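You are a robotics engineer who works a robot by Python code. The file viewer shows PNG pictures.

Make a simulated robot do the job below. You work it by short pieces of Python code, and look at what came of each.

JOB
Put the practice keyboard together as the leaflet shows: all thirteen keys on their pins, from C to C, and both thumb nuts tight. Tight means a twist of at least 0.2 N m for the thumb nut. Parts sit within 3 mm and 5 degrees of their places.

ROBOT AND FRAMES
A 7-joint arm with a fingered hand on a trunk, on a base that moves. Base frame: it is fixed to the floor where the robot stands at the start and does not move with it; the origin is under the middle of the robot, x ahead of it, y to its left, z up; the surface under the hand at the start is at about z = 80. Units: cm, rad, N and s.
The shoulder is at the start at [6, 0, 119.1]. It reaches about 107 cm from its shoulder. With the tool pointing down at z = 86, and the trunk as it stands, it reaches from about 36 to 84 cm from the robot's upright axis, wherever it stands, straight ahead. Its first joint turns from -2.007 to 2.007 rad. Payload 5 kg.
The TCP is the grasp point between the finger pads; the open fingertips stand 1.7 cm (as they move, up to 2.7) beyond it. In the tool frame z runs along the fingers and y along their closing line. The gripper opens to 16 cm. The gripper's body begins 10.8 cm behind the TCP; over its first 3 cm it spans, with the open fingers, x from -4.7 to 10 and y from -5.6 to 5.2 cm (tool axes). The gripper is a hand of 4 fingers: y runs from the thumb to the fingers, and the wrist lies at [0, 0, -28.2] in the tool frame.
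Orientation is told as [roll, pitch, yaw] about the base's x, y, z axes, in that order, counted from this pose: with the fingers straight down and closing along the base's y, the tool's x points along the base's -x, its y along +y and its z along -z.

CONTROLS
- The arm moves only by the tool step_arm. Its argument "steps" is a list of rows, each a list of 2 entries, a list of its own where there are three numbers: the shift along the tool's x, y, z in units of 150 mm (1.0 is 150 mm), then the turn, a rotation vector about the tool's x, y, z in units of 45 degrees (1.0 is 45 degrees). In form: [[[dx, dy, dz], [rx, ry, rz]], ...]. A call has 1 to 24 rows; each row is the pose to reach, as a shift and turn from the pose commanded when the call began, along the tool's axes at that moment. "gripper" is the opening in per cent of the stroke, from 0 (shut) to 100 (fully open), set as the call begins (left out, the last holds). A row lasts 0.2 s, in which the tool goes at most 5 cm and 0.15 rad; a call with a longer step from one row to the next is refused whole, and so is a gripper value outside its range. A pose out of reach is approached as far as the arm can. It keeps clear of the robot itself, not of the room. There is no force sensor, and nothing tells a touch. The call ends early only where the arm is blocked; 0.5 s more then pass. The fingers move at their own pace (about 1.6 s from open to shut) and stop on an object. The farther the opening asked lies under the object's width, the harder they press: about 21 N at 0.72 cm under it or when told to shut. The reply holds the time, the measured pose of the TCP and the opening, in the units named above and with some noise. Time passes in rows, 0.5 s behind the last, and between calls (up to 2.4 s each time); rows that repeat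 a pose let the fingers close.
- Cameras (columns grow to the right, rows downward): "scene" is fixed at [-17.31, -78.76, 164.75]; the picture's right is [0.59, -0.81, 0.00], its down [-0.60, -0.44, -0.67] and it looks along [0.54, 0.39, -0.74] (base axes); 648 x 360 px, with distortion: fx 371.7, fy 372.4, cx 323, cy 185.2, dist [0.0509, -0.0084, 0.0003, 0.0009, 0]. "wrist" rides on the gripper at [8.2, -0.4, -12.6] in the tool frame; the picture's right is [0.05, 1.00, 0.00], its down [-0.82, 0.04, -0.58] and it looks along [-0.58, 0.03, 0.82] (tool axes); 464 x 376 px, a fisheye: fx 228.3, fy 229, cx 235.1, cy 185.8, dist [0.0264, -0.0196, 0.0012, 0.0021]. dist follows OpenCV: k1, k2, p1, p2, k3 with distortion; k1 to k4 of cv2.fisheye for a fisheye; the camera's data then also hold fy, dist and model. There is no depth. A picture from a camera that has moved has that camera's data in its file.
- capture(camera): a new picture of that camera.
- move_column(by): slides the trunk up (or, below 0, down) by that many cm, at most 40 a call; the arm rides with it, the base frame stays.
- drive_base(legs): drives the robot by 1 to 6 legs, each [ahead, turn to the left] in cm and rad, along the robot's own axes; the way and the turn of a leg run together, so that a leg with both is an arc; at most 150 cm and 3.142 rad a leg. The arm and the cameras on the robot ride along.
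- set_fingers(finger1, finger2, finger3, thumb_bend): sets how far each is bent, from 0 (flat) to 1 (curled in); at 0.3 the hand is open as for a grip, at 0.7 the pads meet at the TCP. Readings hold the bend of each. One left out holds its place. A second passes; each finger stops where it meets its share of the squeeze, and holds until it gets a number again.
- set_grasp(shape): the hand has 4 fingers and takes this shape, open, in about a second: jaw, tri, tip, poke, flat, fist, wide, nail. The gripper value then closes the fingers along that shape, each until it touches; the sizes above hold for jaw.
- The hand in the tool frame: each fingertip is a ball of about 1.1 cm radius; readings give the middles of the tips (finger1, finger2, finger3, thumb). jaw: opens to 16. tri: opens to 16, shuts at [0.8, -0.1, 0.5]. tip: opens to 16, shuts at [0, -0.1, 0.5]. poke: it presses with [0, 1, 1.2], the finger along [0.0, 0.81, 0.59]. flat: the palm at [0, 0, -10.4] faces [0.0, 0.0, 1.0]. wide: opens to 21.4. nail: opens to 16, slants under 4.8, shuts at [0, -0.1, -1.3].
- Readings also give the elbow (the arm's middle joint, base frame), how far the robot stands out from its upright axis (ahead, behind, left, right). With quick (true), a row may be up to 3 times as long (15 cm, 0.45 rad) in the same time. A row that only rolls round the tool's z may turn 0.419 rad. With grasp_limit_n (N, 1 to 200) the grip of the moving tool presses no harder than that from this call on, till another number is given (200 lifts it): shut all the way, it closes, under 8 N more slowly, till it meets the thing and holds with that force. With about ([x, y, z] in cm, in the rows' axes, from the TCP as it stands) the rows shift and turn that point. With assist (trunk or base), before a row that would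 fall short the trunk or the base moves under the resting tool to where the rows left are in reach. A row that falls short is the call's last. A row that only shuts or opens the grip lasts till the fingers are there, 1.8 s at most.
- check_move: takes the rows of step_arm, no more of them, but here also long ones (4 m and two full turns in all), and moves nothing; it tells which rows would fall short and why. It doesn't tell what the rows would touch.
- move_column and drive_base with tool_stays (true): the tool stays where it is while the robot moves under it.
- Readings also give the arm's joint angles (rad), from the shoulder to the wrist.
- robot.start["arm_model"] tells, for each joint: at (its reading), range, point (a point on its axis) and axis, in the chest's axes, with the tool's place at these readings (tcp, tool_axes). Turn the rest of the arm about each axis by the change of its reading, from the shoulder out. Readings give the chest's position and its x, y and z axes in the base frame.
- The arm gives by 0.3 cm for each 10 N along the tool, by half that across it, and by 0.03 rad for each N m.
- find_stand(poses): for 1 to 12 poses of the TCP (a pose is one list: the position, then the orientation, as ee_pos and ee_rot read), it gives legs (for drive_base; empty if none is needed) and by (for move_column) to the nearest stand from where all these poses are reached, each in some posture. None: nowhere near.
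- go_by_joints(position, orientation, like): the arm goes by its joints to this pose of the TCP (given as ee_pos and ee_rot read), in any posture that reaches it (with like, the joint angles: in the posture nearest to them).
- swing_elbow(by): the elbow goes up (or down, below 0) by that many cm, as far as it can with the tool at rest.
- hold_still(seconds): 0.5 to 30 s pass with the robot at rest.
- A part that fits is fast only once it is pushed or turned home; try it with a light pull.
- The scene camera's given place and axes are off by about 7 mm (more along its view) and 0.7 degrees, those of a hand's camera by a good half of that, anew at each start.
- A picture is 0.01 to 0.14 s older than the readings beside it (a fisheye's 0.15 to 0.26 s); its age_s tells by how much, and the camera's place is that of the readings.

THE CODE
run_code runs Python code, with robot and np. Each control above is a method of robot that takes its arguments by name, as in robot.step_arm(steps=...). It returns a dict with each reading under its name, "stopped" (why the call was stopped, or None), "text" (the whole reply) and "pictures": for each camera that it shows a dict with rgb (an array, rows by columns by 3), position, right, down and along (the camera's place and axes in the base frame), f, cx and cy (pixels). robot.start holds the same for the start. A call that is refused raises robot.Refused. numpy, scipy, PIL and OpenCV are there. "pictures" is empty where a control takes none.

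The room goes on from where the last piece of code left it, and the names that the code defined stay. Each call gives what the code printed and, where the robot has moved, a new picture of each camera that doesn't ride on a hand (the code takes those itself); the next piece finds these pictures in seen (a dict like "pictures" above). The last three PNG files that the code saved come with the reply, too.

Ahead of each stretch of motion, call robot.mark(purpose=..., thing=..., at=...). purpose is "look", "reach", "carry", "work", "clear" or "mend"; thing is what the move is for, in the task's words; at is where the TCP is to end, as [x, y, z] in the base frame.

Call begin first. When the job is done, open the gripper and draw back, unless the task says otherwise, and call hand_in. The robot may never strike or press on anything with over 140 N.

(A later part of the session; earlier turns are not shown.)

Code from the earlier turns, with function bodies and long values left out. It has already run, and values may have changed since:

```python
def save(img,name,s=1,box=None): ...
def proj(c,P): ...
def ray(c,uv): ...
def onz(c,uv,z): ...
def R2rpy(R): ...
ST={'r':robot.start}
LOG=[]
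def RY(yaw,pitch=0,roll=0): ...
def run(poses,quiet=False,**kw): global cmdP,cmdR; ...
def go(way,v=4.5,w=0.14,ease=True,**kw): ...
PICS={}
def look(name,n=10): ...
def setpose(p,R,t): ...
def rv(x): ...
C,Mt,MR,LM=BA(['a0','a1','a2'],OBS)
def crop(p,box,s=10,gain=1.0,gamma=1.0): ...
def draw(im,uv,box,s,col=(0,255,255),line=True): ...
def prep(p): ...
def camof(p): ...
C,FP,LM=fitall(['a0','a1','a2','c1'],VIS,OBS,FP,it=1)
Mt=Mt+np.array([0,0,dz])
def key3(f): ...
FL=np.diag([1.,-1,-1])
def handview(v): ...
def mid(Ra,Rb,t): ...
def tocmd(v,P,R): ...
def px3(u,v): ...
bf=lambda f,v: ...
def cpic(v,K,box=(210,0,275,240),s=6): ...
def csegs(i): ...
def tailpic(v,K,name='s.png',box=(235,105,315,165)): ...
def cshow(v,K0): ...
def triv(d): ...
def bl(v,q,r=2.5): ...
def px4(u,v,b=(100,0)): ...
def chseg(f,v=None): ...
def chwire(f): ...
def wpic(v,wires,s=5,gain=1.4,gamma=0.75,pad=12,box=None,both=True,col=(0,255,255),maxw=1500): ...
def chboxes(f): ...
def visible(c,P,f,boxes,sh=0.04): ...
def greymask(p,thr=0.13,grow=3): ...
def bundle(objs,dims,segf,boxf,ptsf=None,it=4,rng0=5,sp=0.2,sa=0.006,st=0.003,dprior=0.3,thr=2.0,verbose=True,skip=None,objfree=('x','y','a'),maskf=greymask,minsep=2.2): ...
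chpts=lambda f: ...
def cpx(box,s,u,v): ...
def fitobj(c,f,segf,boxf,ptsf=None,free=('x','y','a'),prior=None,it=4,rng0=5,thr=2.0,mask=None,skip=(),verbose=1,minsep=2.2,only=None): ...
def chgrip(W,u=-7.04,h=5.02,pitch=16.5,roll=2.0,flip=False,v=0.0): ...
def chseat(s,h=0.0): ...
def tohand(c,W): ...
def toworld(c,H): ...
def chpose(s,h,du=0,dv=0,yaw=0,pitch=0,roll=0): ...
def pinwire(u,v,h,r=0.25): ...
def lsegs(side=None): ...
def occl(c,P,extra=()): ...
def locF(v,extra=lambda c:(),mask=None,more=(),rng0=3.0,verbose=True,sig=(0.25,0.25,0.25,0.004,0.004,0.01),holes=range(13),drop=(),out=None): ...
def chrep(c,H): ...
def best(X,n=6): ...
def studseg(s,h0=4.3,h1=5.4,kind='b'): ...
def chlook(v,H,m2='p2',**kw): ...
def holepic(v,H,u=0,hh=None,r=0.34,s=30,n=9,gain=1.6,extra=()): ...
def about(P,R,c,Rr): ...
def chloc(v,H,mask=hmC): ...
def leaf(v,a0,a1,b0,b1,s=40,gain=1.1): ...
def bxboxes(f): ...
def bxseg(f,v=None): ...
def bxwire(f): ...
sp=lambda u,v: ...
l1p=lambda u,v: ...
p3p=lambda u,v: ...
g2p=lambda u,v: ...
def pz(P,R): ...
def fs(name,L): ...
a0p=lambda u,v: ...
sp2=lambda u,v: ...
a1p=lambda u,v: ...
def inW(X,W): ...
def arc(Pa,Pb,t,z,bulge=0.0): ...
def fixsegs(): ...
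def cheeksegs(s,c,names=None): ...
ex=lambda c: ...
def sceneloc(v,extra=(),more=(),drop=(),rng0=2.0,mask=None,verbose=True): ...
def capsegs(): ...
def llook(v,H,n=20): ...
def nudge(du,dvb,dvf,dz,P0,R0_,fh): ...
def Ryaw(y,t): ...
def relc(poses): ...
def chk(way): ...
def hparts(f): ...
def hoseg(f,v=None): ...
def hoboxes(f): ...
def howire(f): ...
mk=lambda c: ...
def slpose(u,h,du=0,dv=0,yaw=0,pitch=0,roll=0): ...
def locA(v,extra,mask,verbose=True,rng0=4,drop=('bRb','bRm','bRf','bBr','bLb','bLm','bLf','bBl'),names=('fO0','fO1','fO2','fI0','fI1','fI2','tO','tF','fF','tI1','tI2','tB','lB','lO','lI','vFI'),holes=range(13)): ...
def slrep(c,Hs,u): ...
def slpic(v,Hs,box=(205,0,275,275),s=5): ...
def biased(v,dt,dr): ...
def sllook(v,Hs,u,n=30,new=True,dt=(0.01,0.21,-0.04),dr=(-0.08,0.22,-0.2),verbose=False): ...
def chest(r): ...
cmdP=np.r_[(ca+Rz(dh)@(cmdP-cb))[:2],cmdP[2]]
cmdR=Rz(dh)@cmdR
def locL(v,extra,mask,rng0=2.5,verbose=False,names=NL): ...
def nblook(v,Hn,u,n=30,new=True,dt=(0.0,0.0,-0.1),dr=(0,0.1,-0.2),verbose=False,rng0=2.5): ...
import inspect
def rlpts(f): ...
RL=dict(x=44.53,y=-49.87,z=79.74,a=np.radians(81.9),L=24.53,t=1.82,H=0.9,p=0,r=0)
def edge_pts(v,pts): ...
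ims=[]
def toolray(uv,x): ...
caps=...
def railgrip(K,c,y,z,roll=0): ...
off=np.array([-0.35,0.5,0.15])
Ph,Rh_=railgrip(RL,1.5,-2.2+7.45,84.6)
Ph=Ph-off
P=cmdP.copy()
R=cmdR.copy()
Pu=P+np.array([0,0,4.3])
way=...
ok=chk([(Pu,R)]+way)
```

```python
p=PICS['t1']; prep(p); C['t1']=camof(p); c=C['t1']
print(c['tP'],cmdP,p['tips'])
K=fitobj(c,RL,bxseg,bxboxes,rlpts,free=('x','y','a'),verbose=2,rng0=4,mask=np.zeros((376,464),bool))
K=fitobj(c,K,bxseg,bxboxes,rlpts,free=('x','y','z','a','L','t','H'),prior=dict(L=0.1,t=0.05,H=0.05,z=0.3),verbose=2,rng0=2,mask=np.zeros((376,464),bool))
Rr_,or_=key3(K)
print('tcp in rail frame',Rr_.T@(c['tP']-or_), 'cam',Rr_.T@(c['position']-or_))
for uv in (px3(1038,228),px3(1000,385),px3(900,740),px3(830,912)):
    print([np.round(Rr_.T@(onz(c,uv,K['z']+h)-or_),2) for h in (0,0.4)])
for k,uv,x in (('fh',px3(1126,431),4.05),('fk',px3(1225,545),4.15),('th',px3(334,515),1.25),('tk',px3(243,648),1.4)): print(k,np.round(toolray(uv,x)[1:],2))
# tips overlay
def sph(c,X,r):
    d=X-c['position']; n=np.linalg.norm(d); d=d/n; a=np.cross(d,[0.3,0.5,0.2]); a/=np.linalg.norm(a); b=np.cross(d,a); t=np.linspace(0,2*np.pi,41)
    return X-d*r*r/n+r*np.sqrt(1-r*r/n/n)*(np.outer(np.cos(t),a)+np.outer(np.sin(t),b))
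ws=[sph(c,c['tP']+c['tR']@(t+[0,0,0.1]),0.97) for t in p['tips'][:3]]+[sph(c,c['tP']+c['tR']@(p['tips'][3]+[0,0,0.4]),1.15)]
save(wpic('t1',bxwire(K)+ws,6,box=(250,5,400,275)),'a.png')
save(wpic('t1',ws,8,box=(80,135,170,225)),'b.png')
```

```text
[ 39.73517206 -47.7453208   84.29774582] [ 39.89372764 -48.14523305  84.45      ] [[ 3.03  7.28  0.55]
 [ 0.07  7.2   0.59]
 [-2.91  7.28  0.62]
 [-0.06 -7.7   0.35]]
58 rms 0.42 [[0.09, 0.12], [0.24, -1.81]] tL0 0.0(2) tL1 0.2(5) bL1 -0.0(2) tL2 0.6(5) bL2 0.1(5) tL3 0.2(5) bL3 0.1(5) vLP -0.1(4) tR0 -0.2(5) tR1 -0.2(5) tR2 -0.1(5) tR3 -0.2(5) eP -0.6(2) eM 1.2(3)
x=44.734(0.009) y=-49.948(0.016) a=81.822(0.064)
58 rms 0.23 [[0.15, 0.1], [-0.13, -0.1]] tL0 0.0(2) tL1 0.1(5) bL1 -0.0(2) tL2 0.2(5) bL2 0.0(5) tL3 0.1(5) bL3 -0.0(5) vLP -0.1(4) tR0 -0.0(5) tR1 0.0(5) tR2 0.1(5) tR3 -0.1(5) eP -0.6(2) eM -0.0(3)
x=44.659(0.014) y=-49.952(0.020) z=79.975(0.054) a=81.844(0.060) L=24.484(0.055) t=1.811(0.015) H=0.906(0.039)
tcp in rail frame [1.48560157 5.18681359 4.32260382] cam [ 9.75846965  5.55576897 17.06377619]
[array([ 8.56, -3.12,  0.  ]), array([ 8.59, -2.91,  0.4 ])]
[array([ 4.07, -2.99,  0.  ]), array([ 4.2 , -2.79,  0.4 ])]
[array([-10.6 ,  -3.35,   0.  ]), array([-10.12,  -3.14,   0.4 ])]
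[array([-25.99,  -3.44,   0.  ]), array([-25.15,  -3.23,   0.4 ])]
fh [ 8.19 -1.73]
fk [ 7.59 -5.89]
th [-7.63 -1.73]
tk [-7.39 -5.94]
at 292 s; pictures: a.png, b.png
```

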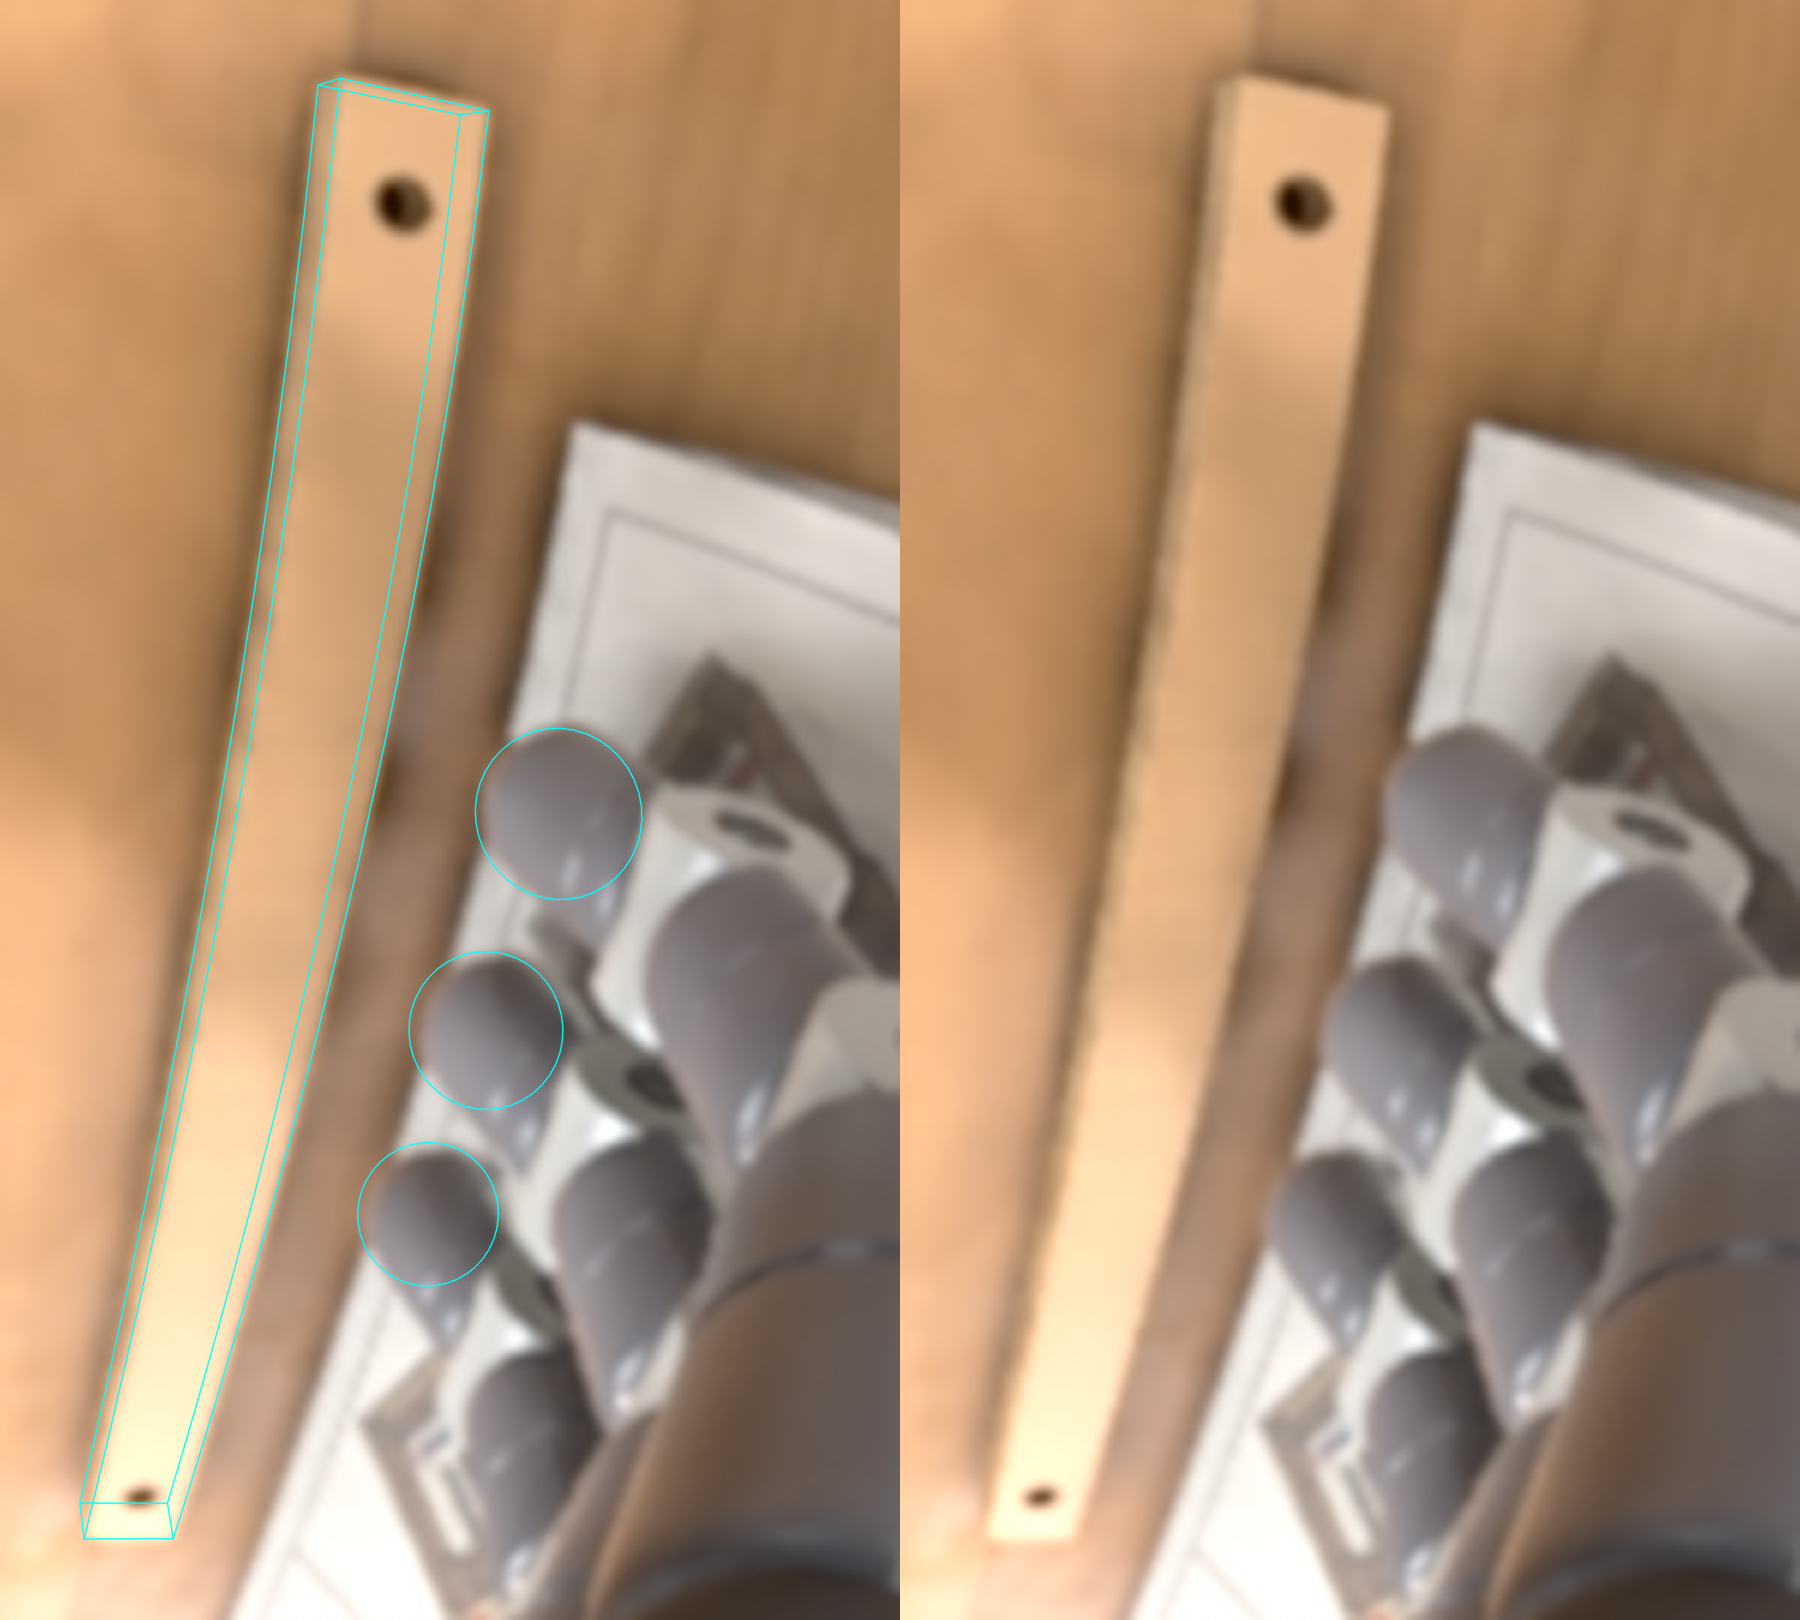

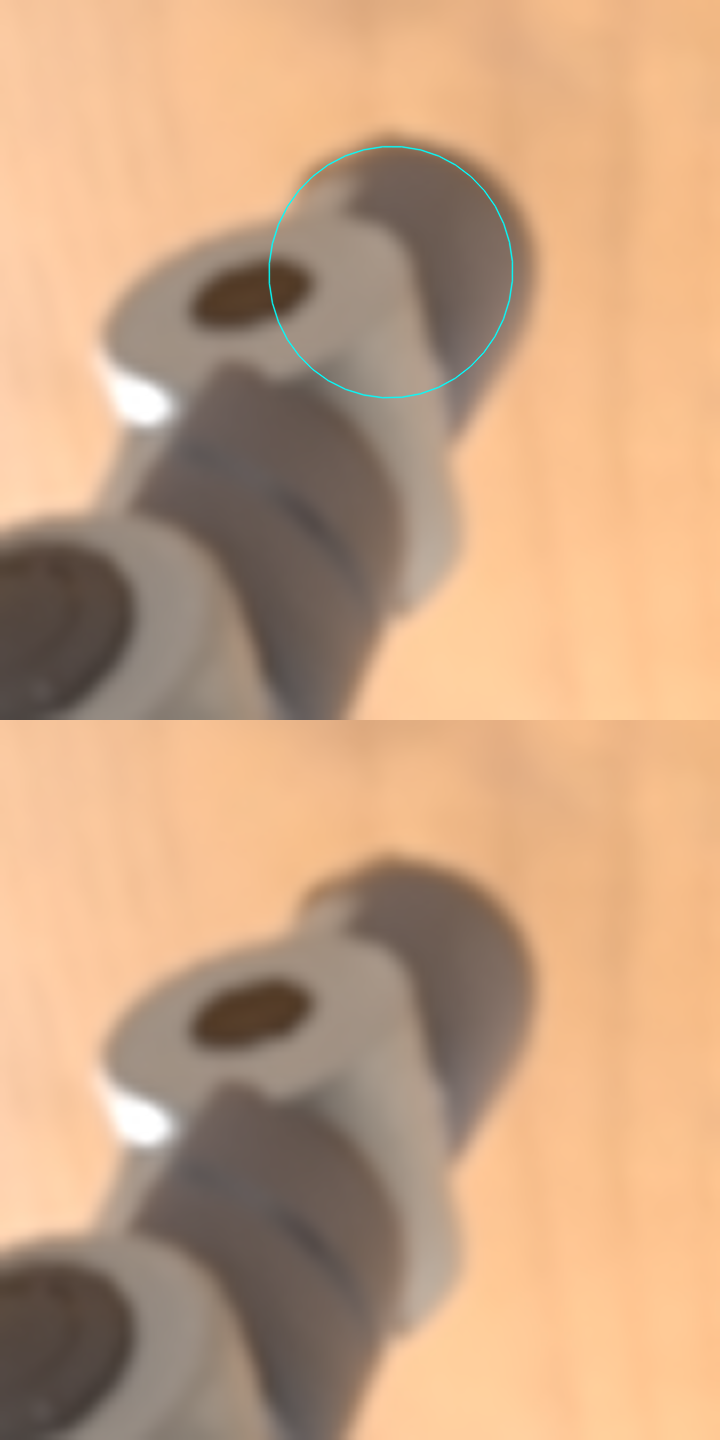

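```python
P=cmdP.copy(); R=cmdR.copy(); ey=Rr_[:,1]
P1=P+ey*0.2+[0,0,-2.3]
run([(P+ey*0.05+[0,0,-0.8],R),(P+ey*0.15+[0,0,-1.6],R),(P+ey*0.2+[0,0,-2.1],R),(P1,R)])
p=look('t2',10); prep(p); C['t2']=camof(p); c=C['t2']
K2=fitobj(c,K,bxseg,bxboxes,rlpts,free=('x','y','z','a'),prior=dict(z=0.3),verbose=1,rng0=3)
R2_,o2_=key3(K2); print('tcp in rail frame',R2_.T@(c['tP']-o2_),p['tips'])
save(p['rgb'],'a.png',3)
```

```text
t 292.6 pos [39.54, -47.82, 82.25] rot [ 6.000e-02  2.900e-01 -9.809e+01] open 12.55 stop None | err [-0.16  0.3   0.1 ] [ 0.28 -0.1   0.01] q [0.157, 0.929, -0.469, 1.744, 0.473, 0.738, -1.468]
63 rms 0.20 [[0.19, -0.01], [-0.02, 0.15]] 
x=44.684(0.012) y=-49.849(0.013) z=79.843(0.027) a=81.821(0.051)
tcp in rail frame [1.27271106 5.43971877 2.34500688] [[ 3.03  7.28  0.55]
 [ 0.07  7.2   0.59]
 [-2.91  7.28  0.62]
 [-0.06 -7.7   0.35]]
at 293 s; pictures: scene, a.png
```

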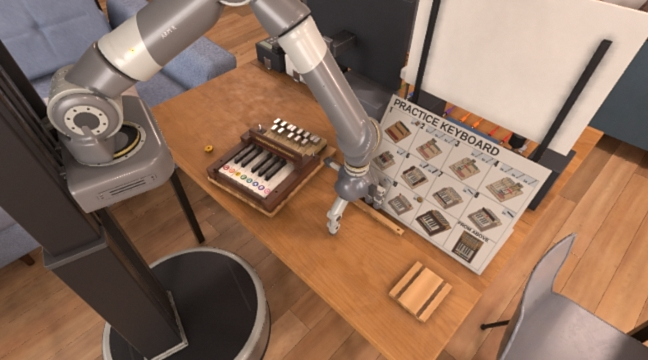

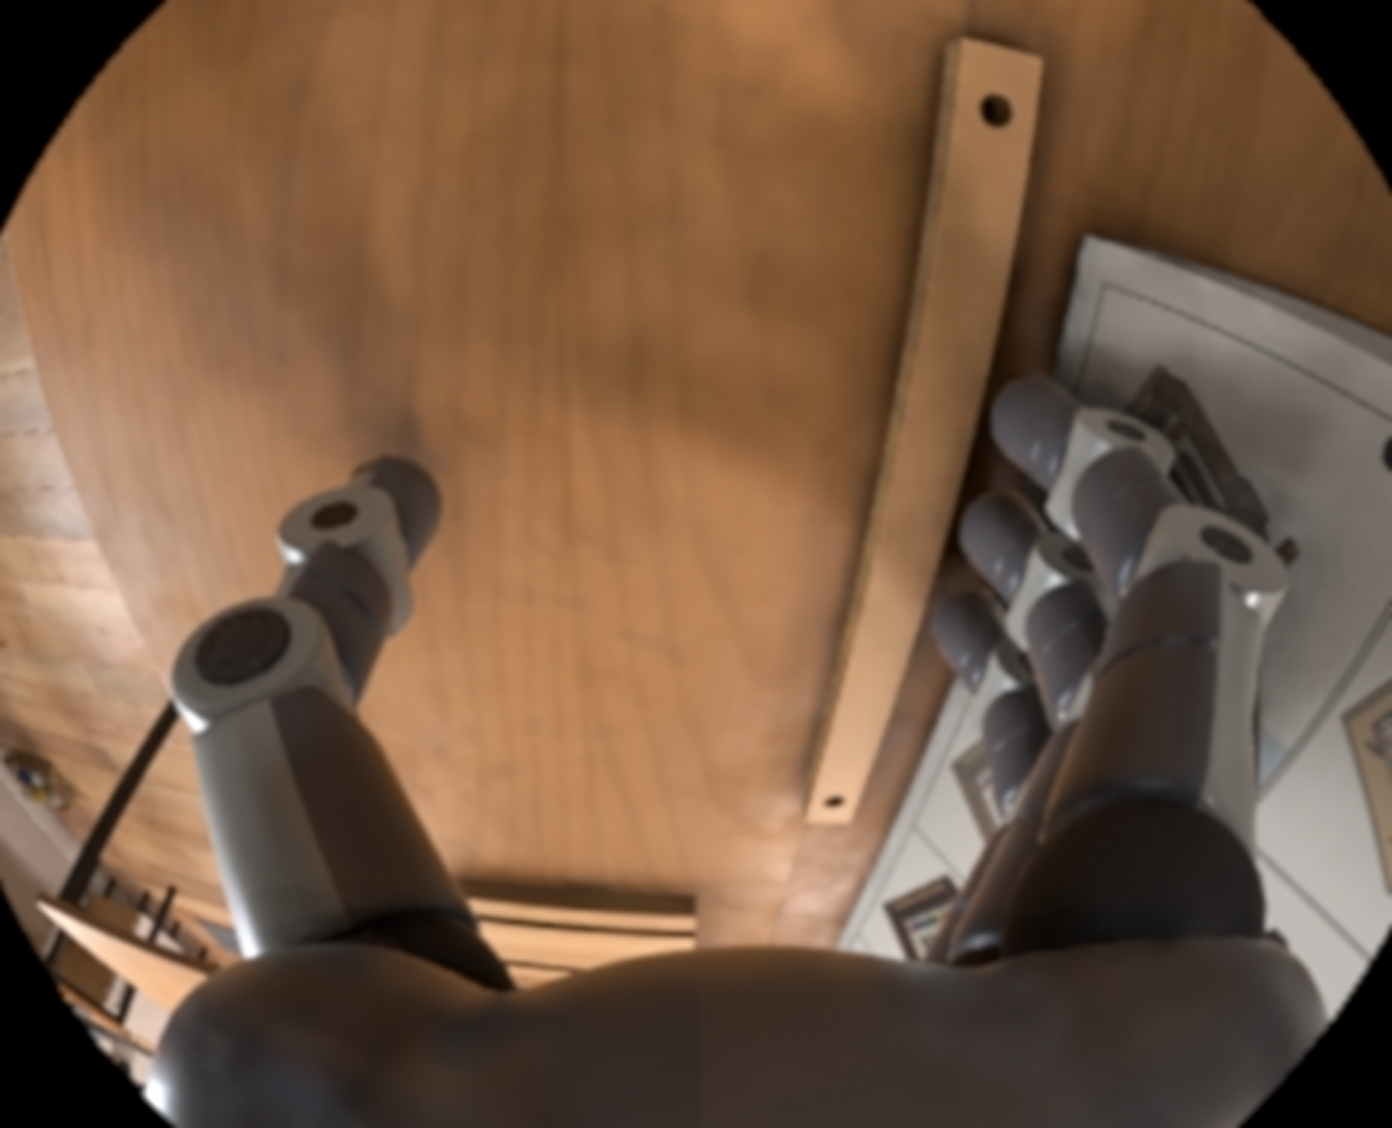

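```python
P=cmdP.copy(); R=cmdR.copy(); rr=lambda d:R@rv([np.radians(d),0,0])
run([(P+[0,0,-0.33],rr(0.8))],quiet=True)
run([(P+[0,0,-0.35],rr(1.0)),(P+[0,0,-0.36],rr(1.2)),(P+[0,0,-0.38],rr(1.5)),(P+[0,0,-0.4],rr(2.0)),(P+[0,0,-0.4],rr(2.5))],gripper=17)
p=look('t3',10); prep(p); C['t3']=camof(p); c=C['t3']; print(p['tips'],ST['r']['bend'])
save(p['rgb'],'a.png',3)
```

```text
t 294.7 pos [39.6, -47.76, 82.01] rot [ -2.23   0.17 -98.26] open 5.14 stop None | err [-0.1   0.36  0.26] [ 0.13 -0.29 -0.16] q [0.126, 0.956, -0.496, 1.714, 0.433, 0.78, -1.429]
[[ 2.98  3.11  0.6 ]
 [ 0.01  2.76  0.66]
 [-3.05  3.11  0.69]
 [-0.06 -4.41  0.37]] [0.6, 0.61, 0.6, 0.54]
at 296 s; pictures: scene, a.png
```

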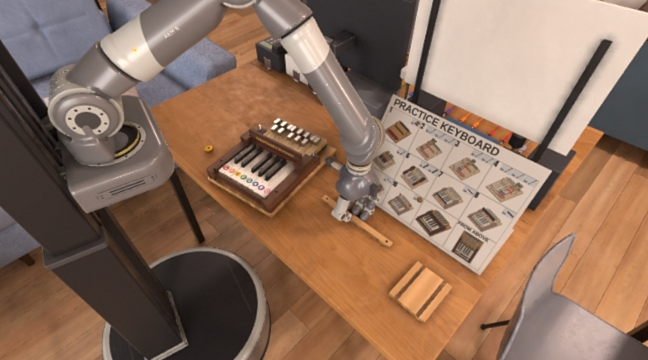

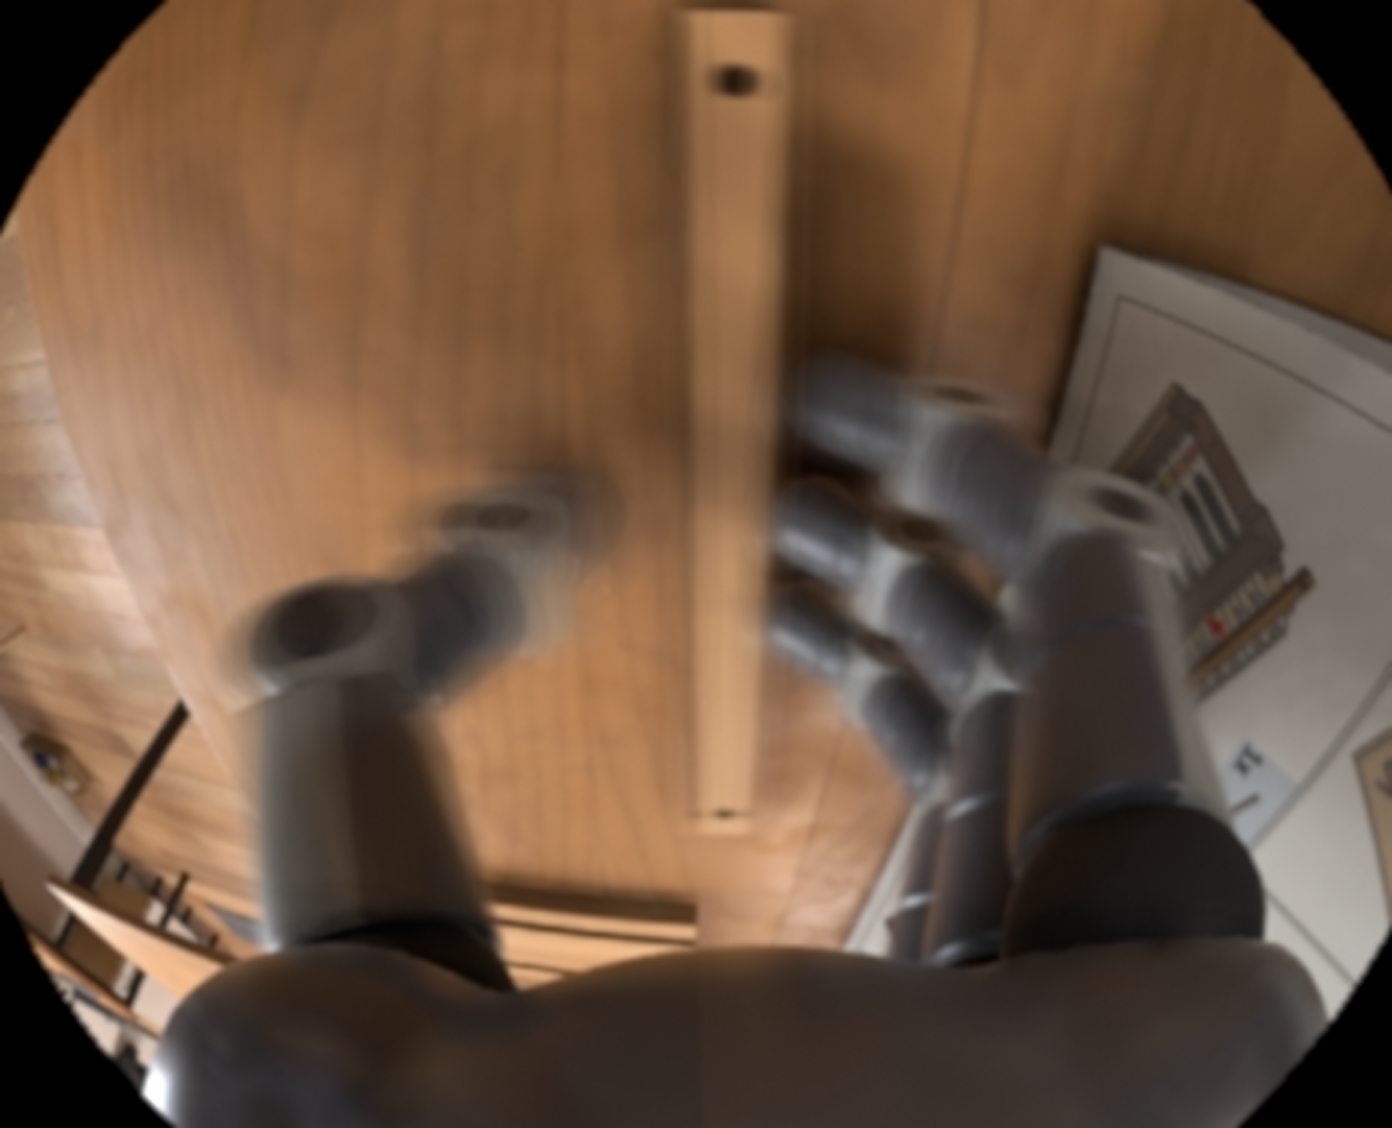

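```python
r=robot.capture(camera='wrist'); print([k for k in r]); 
if 'fingertips' in r: ST['r']=r
p=look('t3',16); prep(p); C['t3']=camof(p); c=C['t3']; print(p['tips'],ST['r']['bend'],ST['r']['opening'])
K3=dict(K2); h1=onz(c,px3(725,80),K2['z']+0.9); h2=onz(c,px3(718,815),K2['z']+0.9); K3['x'],K3['y']=((h1+h2)/2)[:2]; K3['a']=np.arctan2(*(h1-h2)[1::-1])
K3=fitobj(c,K3,bxseg,bxboxes,rlpts,free=('x','y','z','a'),prior=dict(z=0.3),verbose=1,rng0=6)
R2_,o2_=key3(K3); print('tcp in rail frame',R2_.T@(c['tP']-o2_))
im=crop(c,(0,0,464,376),3); [draw(im,proj(c,w),np.array([0,0]),3) for w in bxwire(K3)]; save(im,'a.png')
```

```text
['stopped', 'text', 'taken', 'pictures']
[[ 2.98  3.11  0.6 ]
 [ 0.01  2.76  0.66]
 [-3.05  3.11  0.69]
 [-0.06 -4.41  0.37]] [0.6, 0.61, 0.6, 0.54] 5.14
34 rms 0.35 [[0.09, -0.06], [0.09, 0.09]] 
x=39.370(0.009) y=-49.229(0.016) z=80.019(0.030) a=83.029(0.058)
tcp in rail frame [1.49309529 0.00697121 1.86460283]
at 296 s; pictures: a.png
```

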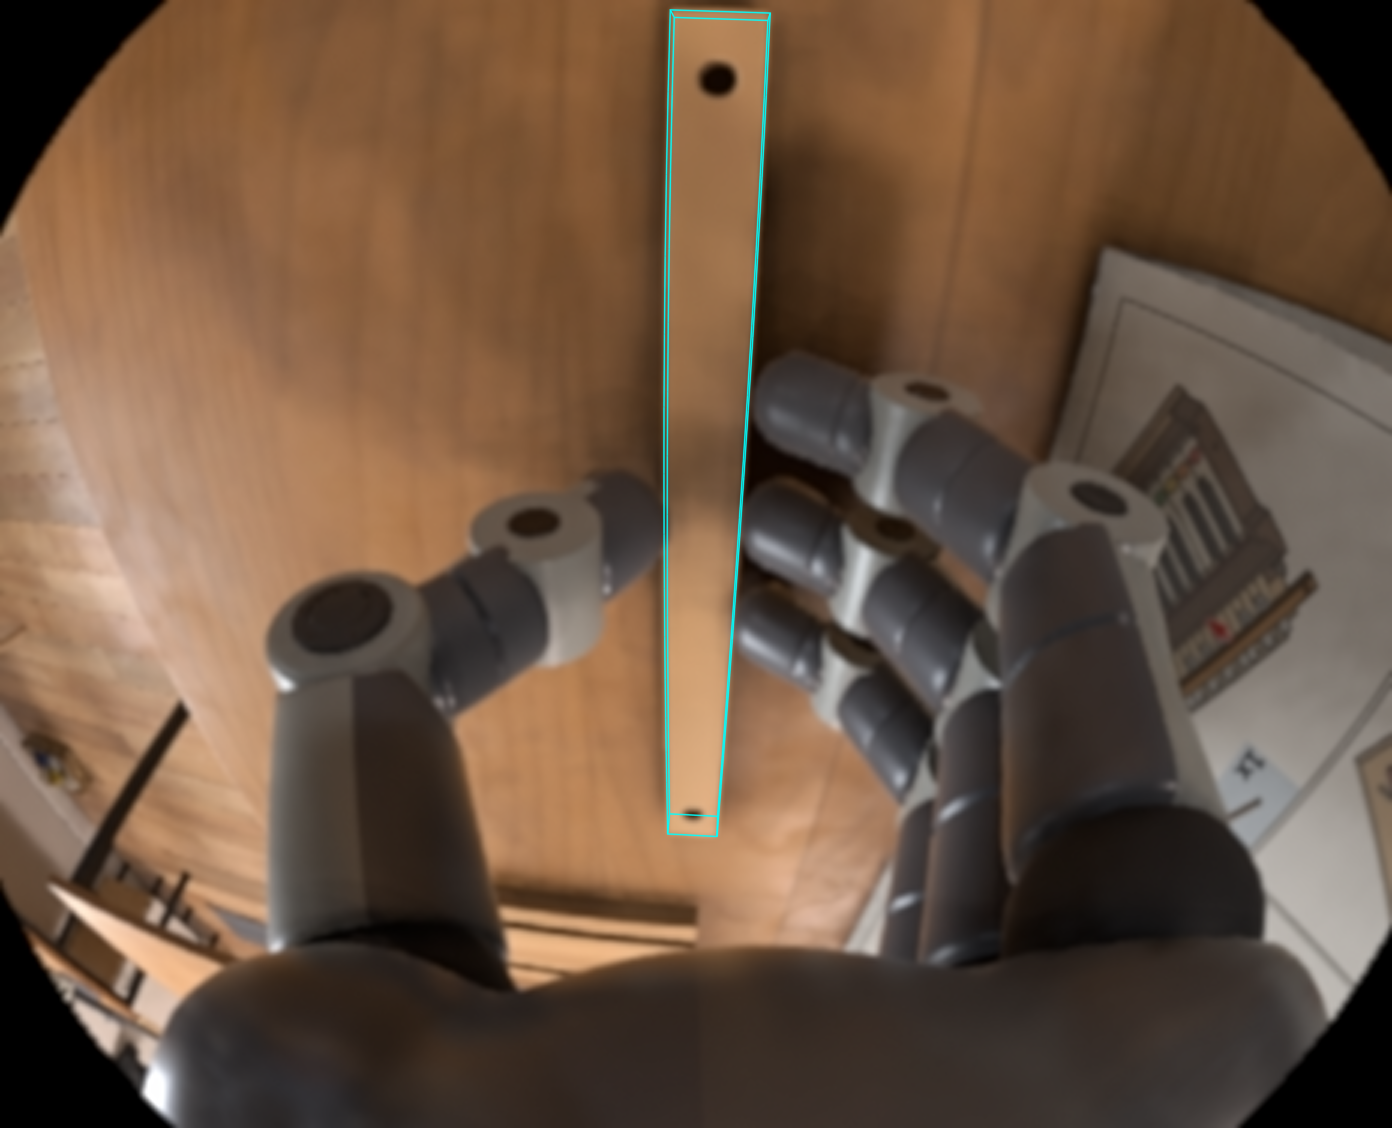

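```python
P=cmdP.copy(); R=cmdR.copy()
run([(P,R)]*3,gripper=0)
robot.mark(purpose='carry',thing='rail',at=[48.8,-15.2,88.2])
run([(P+[0,0,0.4],R),(P+[0,0,1.3],R),(P+[0,0.2,2.5],R)])
p=look('t4',20); prep(p); C['t4']=camof(p); hv=handview('t4'); print(p['tips'],ST['r']['bend'])
Hr=tohand(C['t3'],K3); print(Hr)
Hr=fitobj(C[hv],Hr,bxseg,bxboxes,rlpts,free=('x','y','z','a','p','r'),prior=dict(z=0.2,r=0.05,p=0.02),verbose=2,rng0=4)
im=crop(p,(0,0,464,376),3); [draw(im,proj(C[hv],w),np.array([0,0]),3) for w in bxwire(Hr)]; save(im,'a.png')
```

```text
t 297.1 pos [39.59, -47.77, 82.01] rot [ -2.46   0.29 -98.2 ] open 1.41 stop None | err [-0.11  0.35  0.26] [ 0.28 -0.08 -0.11] q [0.122, 0.958, -0.499, 1.71, 0.429, 0.784, -1.426]
t 298.2 pos [39.55, -47.57, 84.52] rot [ -2.23   0.17 -98.15] open 0.46 stop None | err [-0.15  0.35  0.27] [ 0.13 -0.29 -0.05] q [0.105, 0.906, -0.518, 1.733, 0.393, 0.815, -1.419]
[[ 3.04  0.73  0.61]
 [ 0.    0.71  0.59]
 [-2.95  1.5   0.68]
 [-0.01 -1.76  0.39]] [0.71, 0.71, 0.68, 0.67]
{'x': np.float64(-1.498145982318144), 'y': np.float64(-0.11311655687948506), 'z': np.float64(-1.8571185009335487), 'a': np.float64(0.022406270285029263), 'L': np.float64(24.48357536949811), 't': np.float64(1.8106983342091023), 'H': np.float64(0.9055731902931948), 'p': np.float64(0.0038757336392687414), 'r': np.float64(-0.03892276598260206)}
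16 rms 0.72 [] tL0 -1.7(2) tL1 -0.3(5) tL2 0.0(2) vLP -0.0(3) eP 0.1(1) eM 0.0(3)
x=-1.983(0.047) y=-0.128(0.038) z=-1.782(0.143) a=0.193(0.158) p=0.742(0.811) r=-3.210(2.316)
at 298 s; pictures: scene, a.png
```

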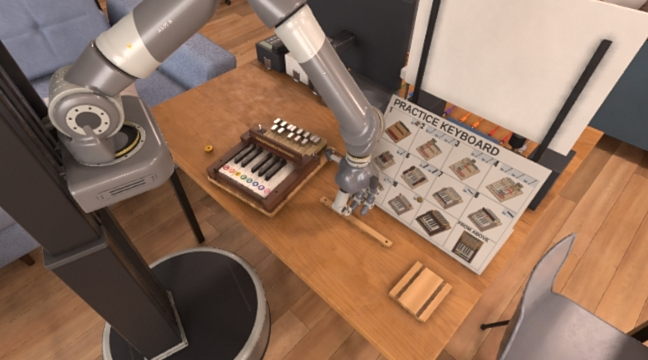

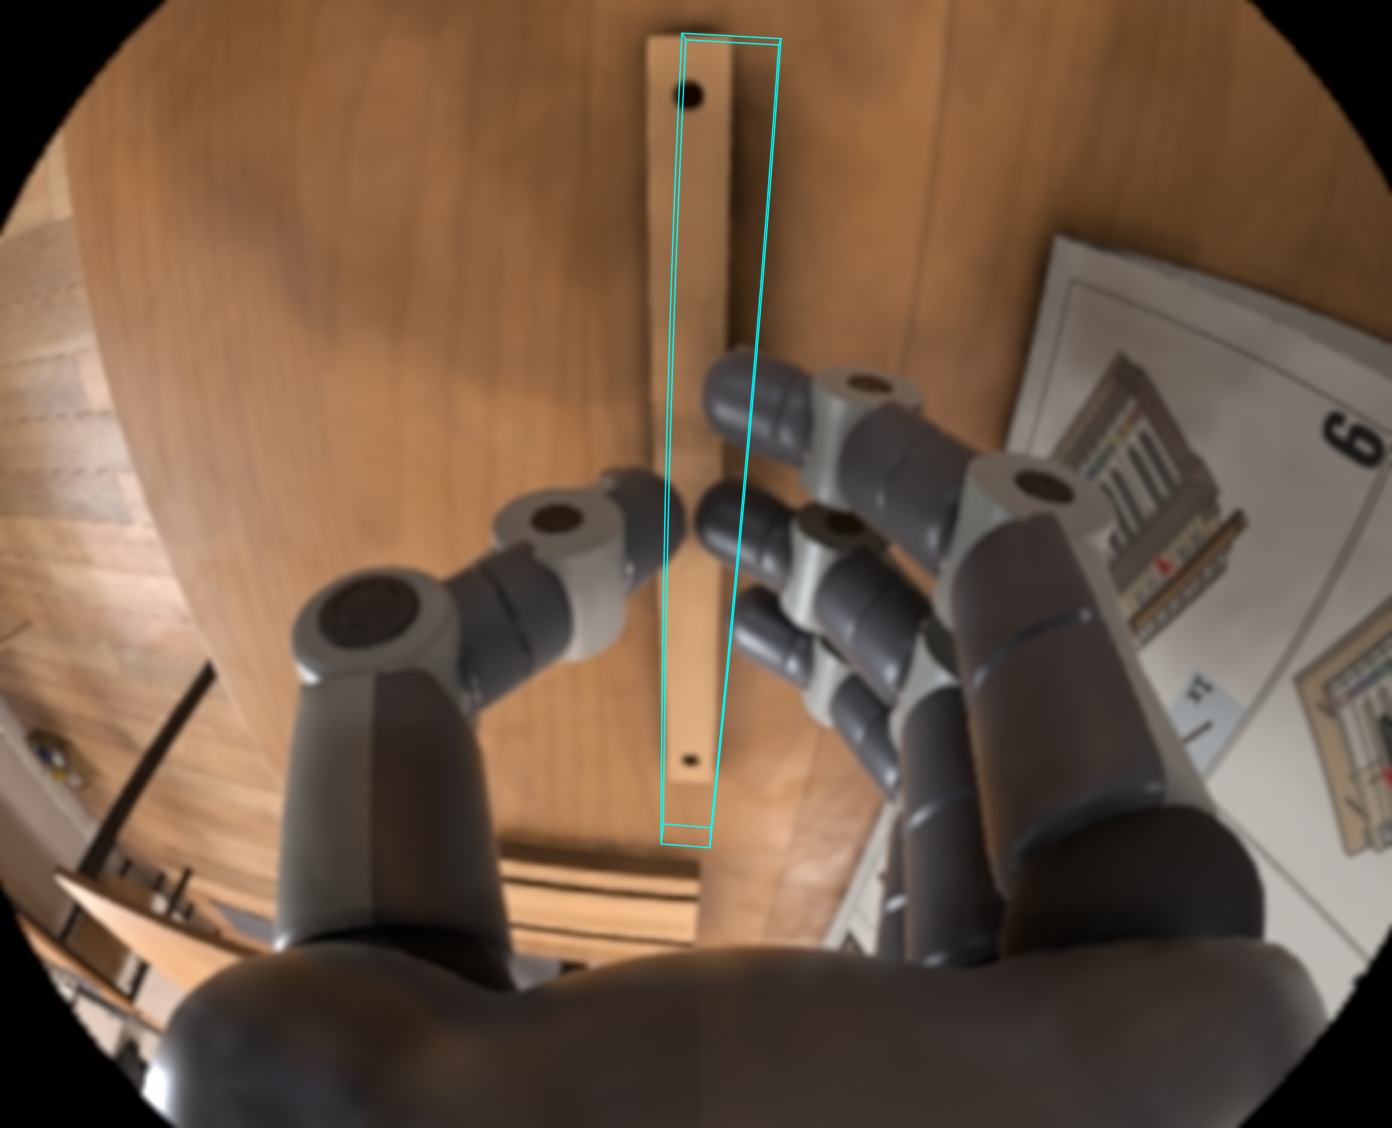

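```python
c=C['t4']; K4=dict(K3); h1=onz(c,px3(689,95),K3['z']+0.9); h2=onz(c,px3(690,760),K3['z']+0.9); K4['x'],K4['y']=((h1+h2)/2)[:2]; K4['a']=np.arctan2(*(h1-h2)[1::-1])
K4=fitobj(c,K4,bxseg,bxboxes,rlpts,free=('x','y','z','a','p'),prior=dict(z=0.3,p=0.005),verbose=2,rng0=3)
R2_,o2_=key3(K4); print('tcp in rail frame',R2_.T@(c['tP']-o2_), c['tP']-cmdP, np.degrees(R2rpy(c['tR'])), np.degrees(R2rpy(cmdR)))
for i in (-3,-2,-1): print(LOG[i][2]['fingertips'],LOG[i][2]['opening'])
```

```text
28 rms 0.26 [[-0.15, -0.18], [0.05, 0.04]] tL0 -0.0(4) tL1 0.1(3) tL2 -0.0(4) tL3 -0.0(5) vLP 1.0(1) bR1 -0.2(1) vRP 0.1(4) eP -0.4(3) eM 0.0(3)
x=38.908(0.011) y=-49.148(0.022) z=80.002(0.052) a=84.415(0.065) p=-0.013(0.249)
tcp in rail frame [ 1.6614155  -0.48030625  4.45623449] [-0.14802405  0.37489251  0.20874378] [ -2.2345354    0.17188734 -98.14767031] [ -2.5   0.  -98.1]
[[2.98, 3.11, 0.6], [0.01, 2.76, 0.66], [-3.05, 3.11, 0.69], [-0.06, -4.41, 0.37]] 5.14
[[2.95, 1.05, 0.74], [0.02, 1.17, 0.69], [-2.98, 1.79, 0.56], [0.0, -2.27, 0.42]] 1.41
[[3.04, 0.73, 0.61], [0.0, 0.71, 0.59], [-2.95, 1.5, 0.68], [-0.01, -1.76, 0.39]] 0.46
at 298 s; pictures: none, as the robot has not moved
```

```python
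Pg,Rg=railgrip(K4,1.5,0.0,K4['z']+1.56,roll=-0.8); Pc,Rc=tocmd('t4',Pg,Rg); print(Pc-cmdP)
robot.mark(purpose='mend',thing='rail',at=[float(x) for x in Pc])
P=cmdP.copy(); R=cmdR.copy()
run([((P+Pc)/2*[1,1,0]+[0,0,P[2]-0.2],mid(R,Rc,0.5)),(Pc+[0,0,2.0],Rc),(Pc+[0,0,1.2],Rc),(Pc+[0,0,0.4],Rc),(Pc,Rc)],gripper=21)
p=look('t5',16); prep(p); C['t5']=camof(p); c=C['t5']; print(p['tips'])
K5=fitobj(c,K4,bxseg,bxboxes,rlpts,free=('x','y','z','a','p'),prior=dict(z=0.3,p=0.005),verbose=2,rng0=3)
R2_,o2_=key3(K5); print('tcp in rail frame',R2_.T@(c['tP']-o2_))
im=crop(c,(0,0,464,376),3); [draw(im,proj(c,w),np.array([0,0]),3) for w in bxwire(K5)]; save(im,'a.png')
```

```text
[-0.49364067 -0.11292952 -2.89659913]
t 299.6 pos [39.13, -47.69, 81.89] rot [  0.29  -0.11 -95.45] open 3.36 stop None | err [-0.07  0.34  0.54] [0.08 0.24 0.09] q [0.182, 0.922, -0.44, 1.759, 0.464, 0.703, -1.503]
[[ 3.01  2.75  0.56]
 [ 0.01  2.68  0.56]
 [-3.03  2.66  0.57]
 [-0.05 -2.87  0.4 ]]
36 rms 0.37 [[0.01, -0.09], [-0.06, 0.19]] tL1 -0.2(1) bL1 0.2(1) tL2 0.1(1) bL2 0.4(2) vLP 0.2(4) tR0 0.1(4) tR1 0.1(5) tR2 -0.2(5) tR3 -0.1(5) vRP -1.1(2) eP -0.6(3) eM 0.1(3)
x=38.924(0.009) y=-49.187(0.017) z=80.000(0.052) a=84.342(0.057) p=-0.240(0.243)
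tcp in rail frame [1.49158054 0.0030681  1.85552231]
at 300 s; pictures: scene, a.png
```

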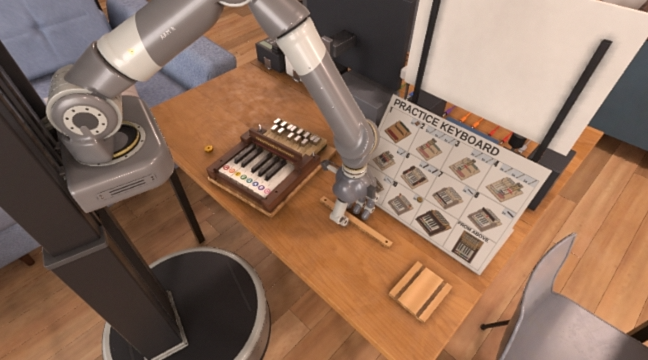

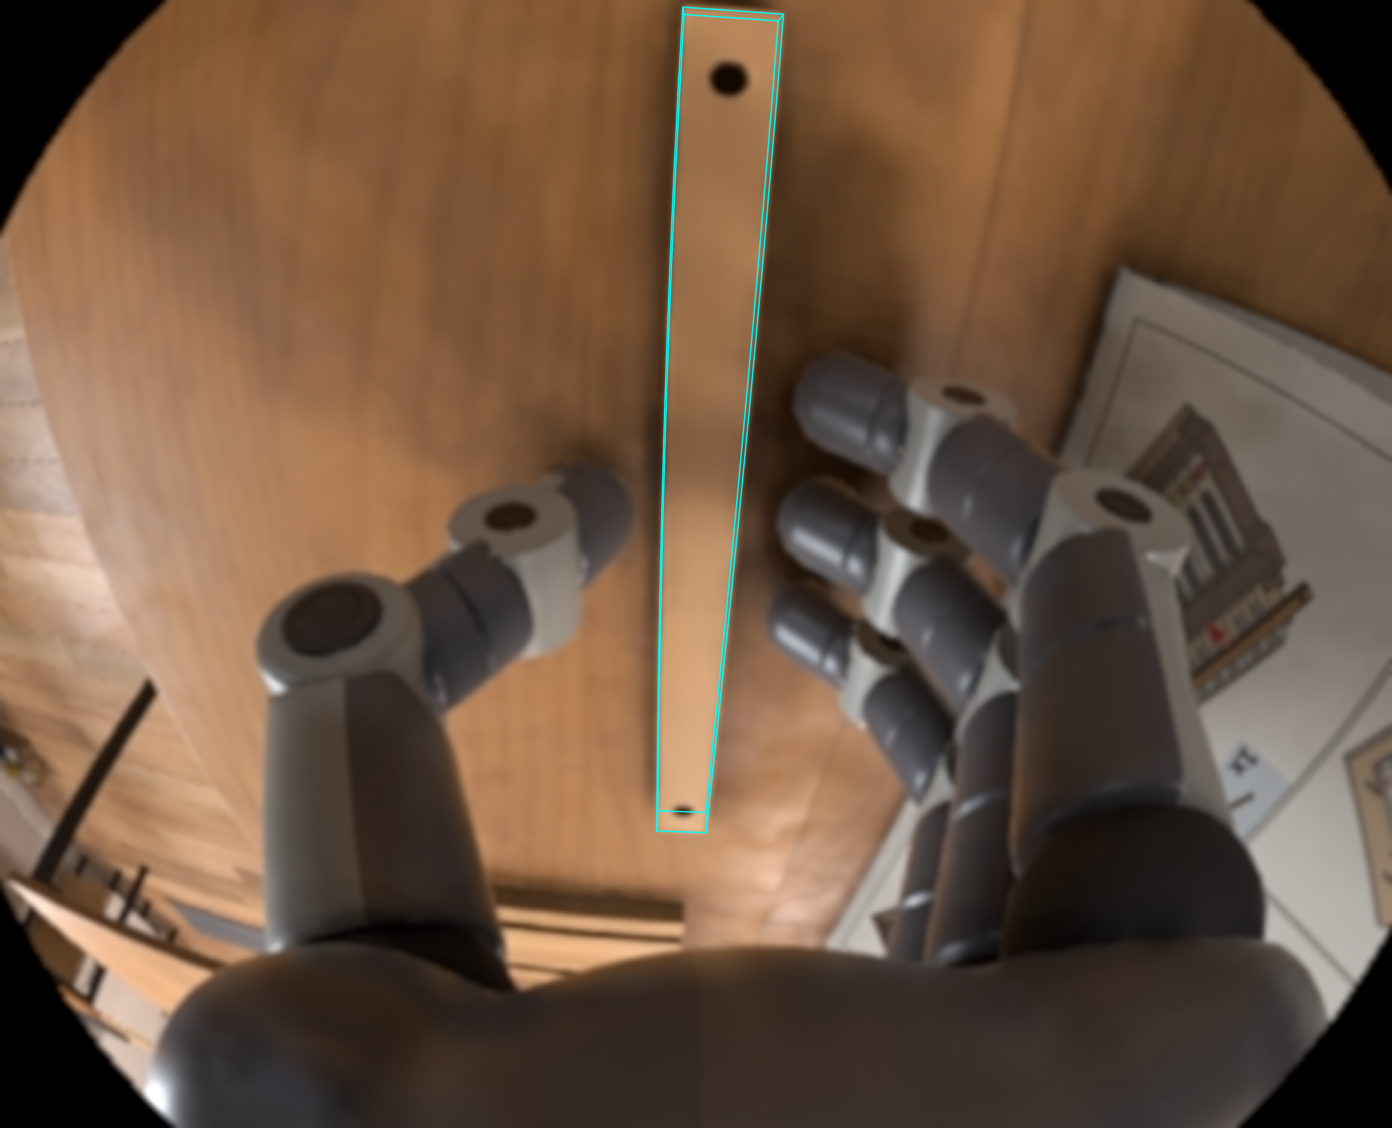

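```python
box=(120,105,340,240)
a=crop(PICS['t5'],box,7,1.6,0.8); b=crop(PICS['j1'],box,7,1.6,0.8)
for im in (a,b):
    for y in range(0,945,70): im[y]=(0,255,255)
    for x in range(0,1540,70): im[:,x]=(0,255,255)
save(np.vstack([a,b]),'a.png'); print(PICS['j1']['tips'])
```

```text
[[ 3.    2.73  0.64]
 [ 0.    2.63  0.61]
 [-2.93  2.77  0.56]
 [-0.06 -2.95  0.42]]
at 300 s; pictures: a.png
```

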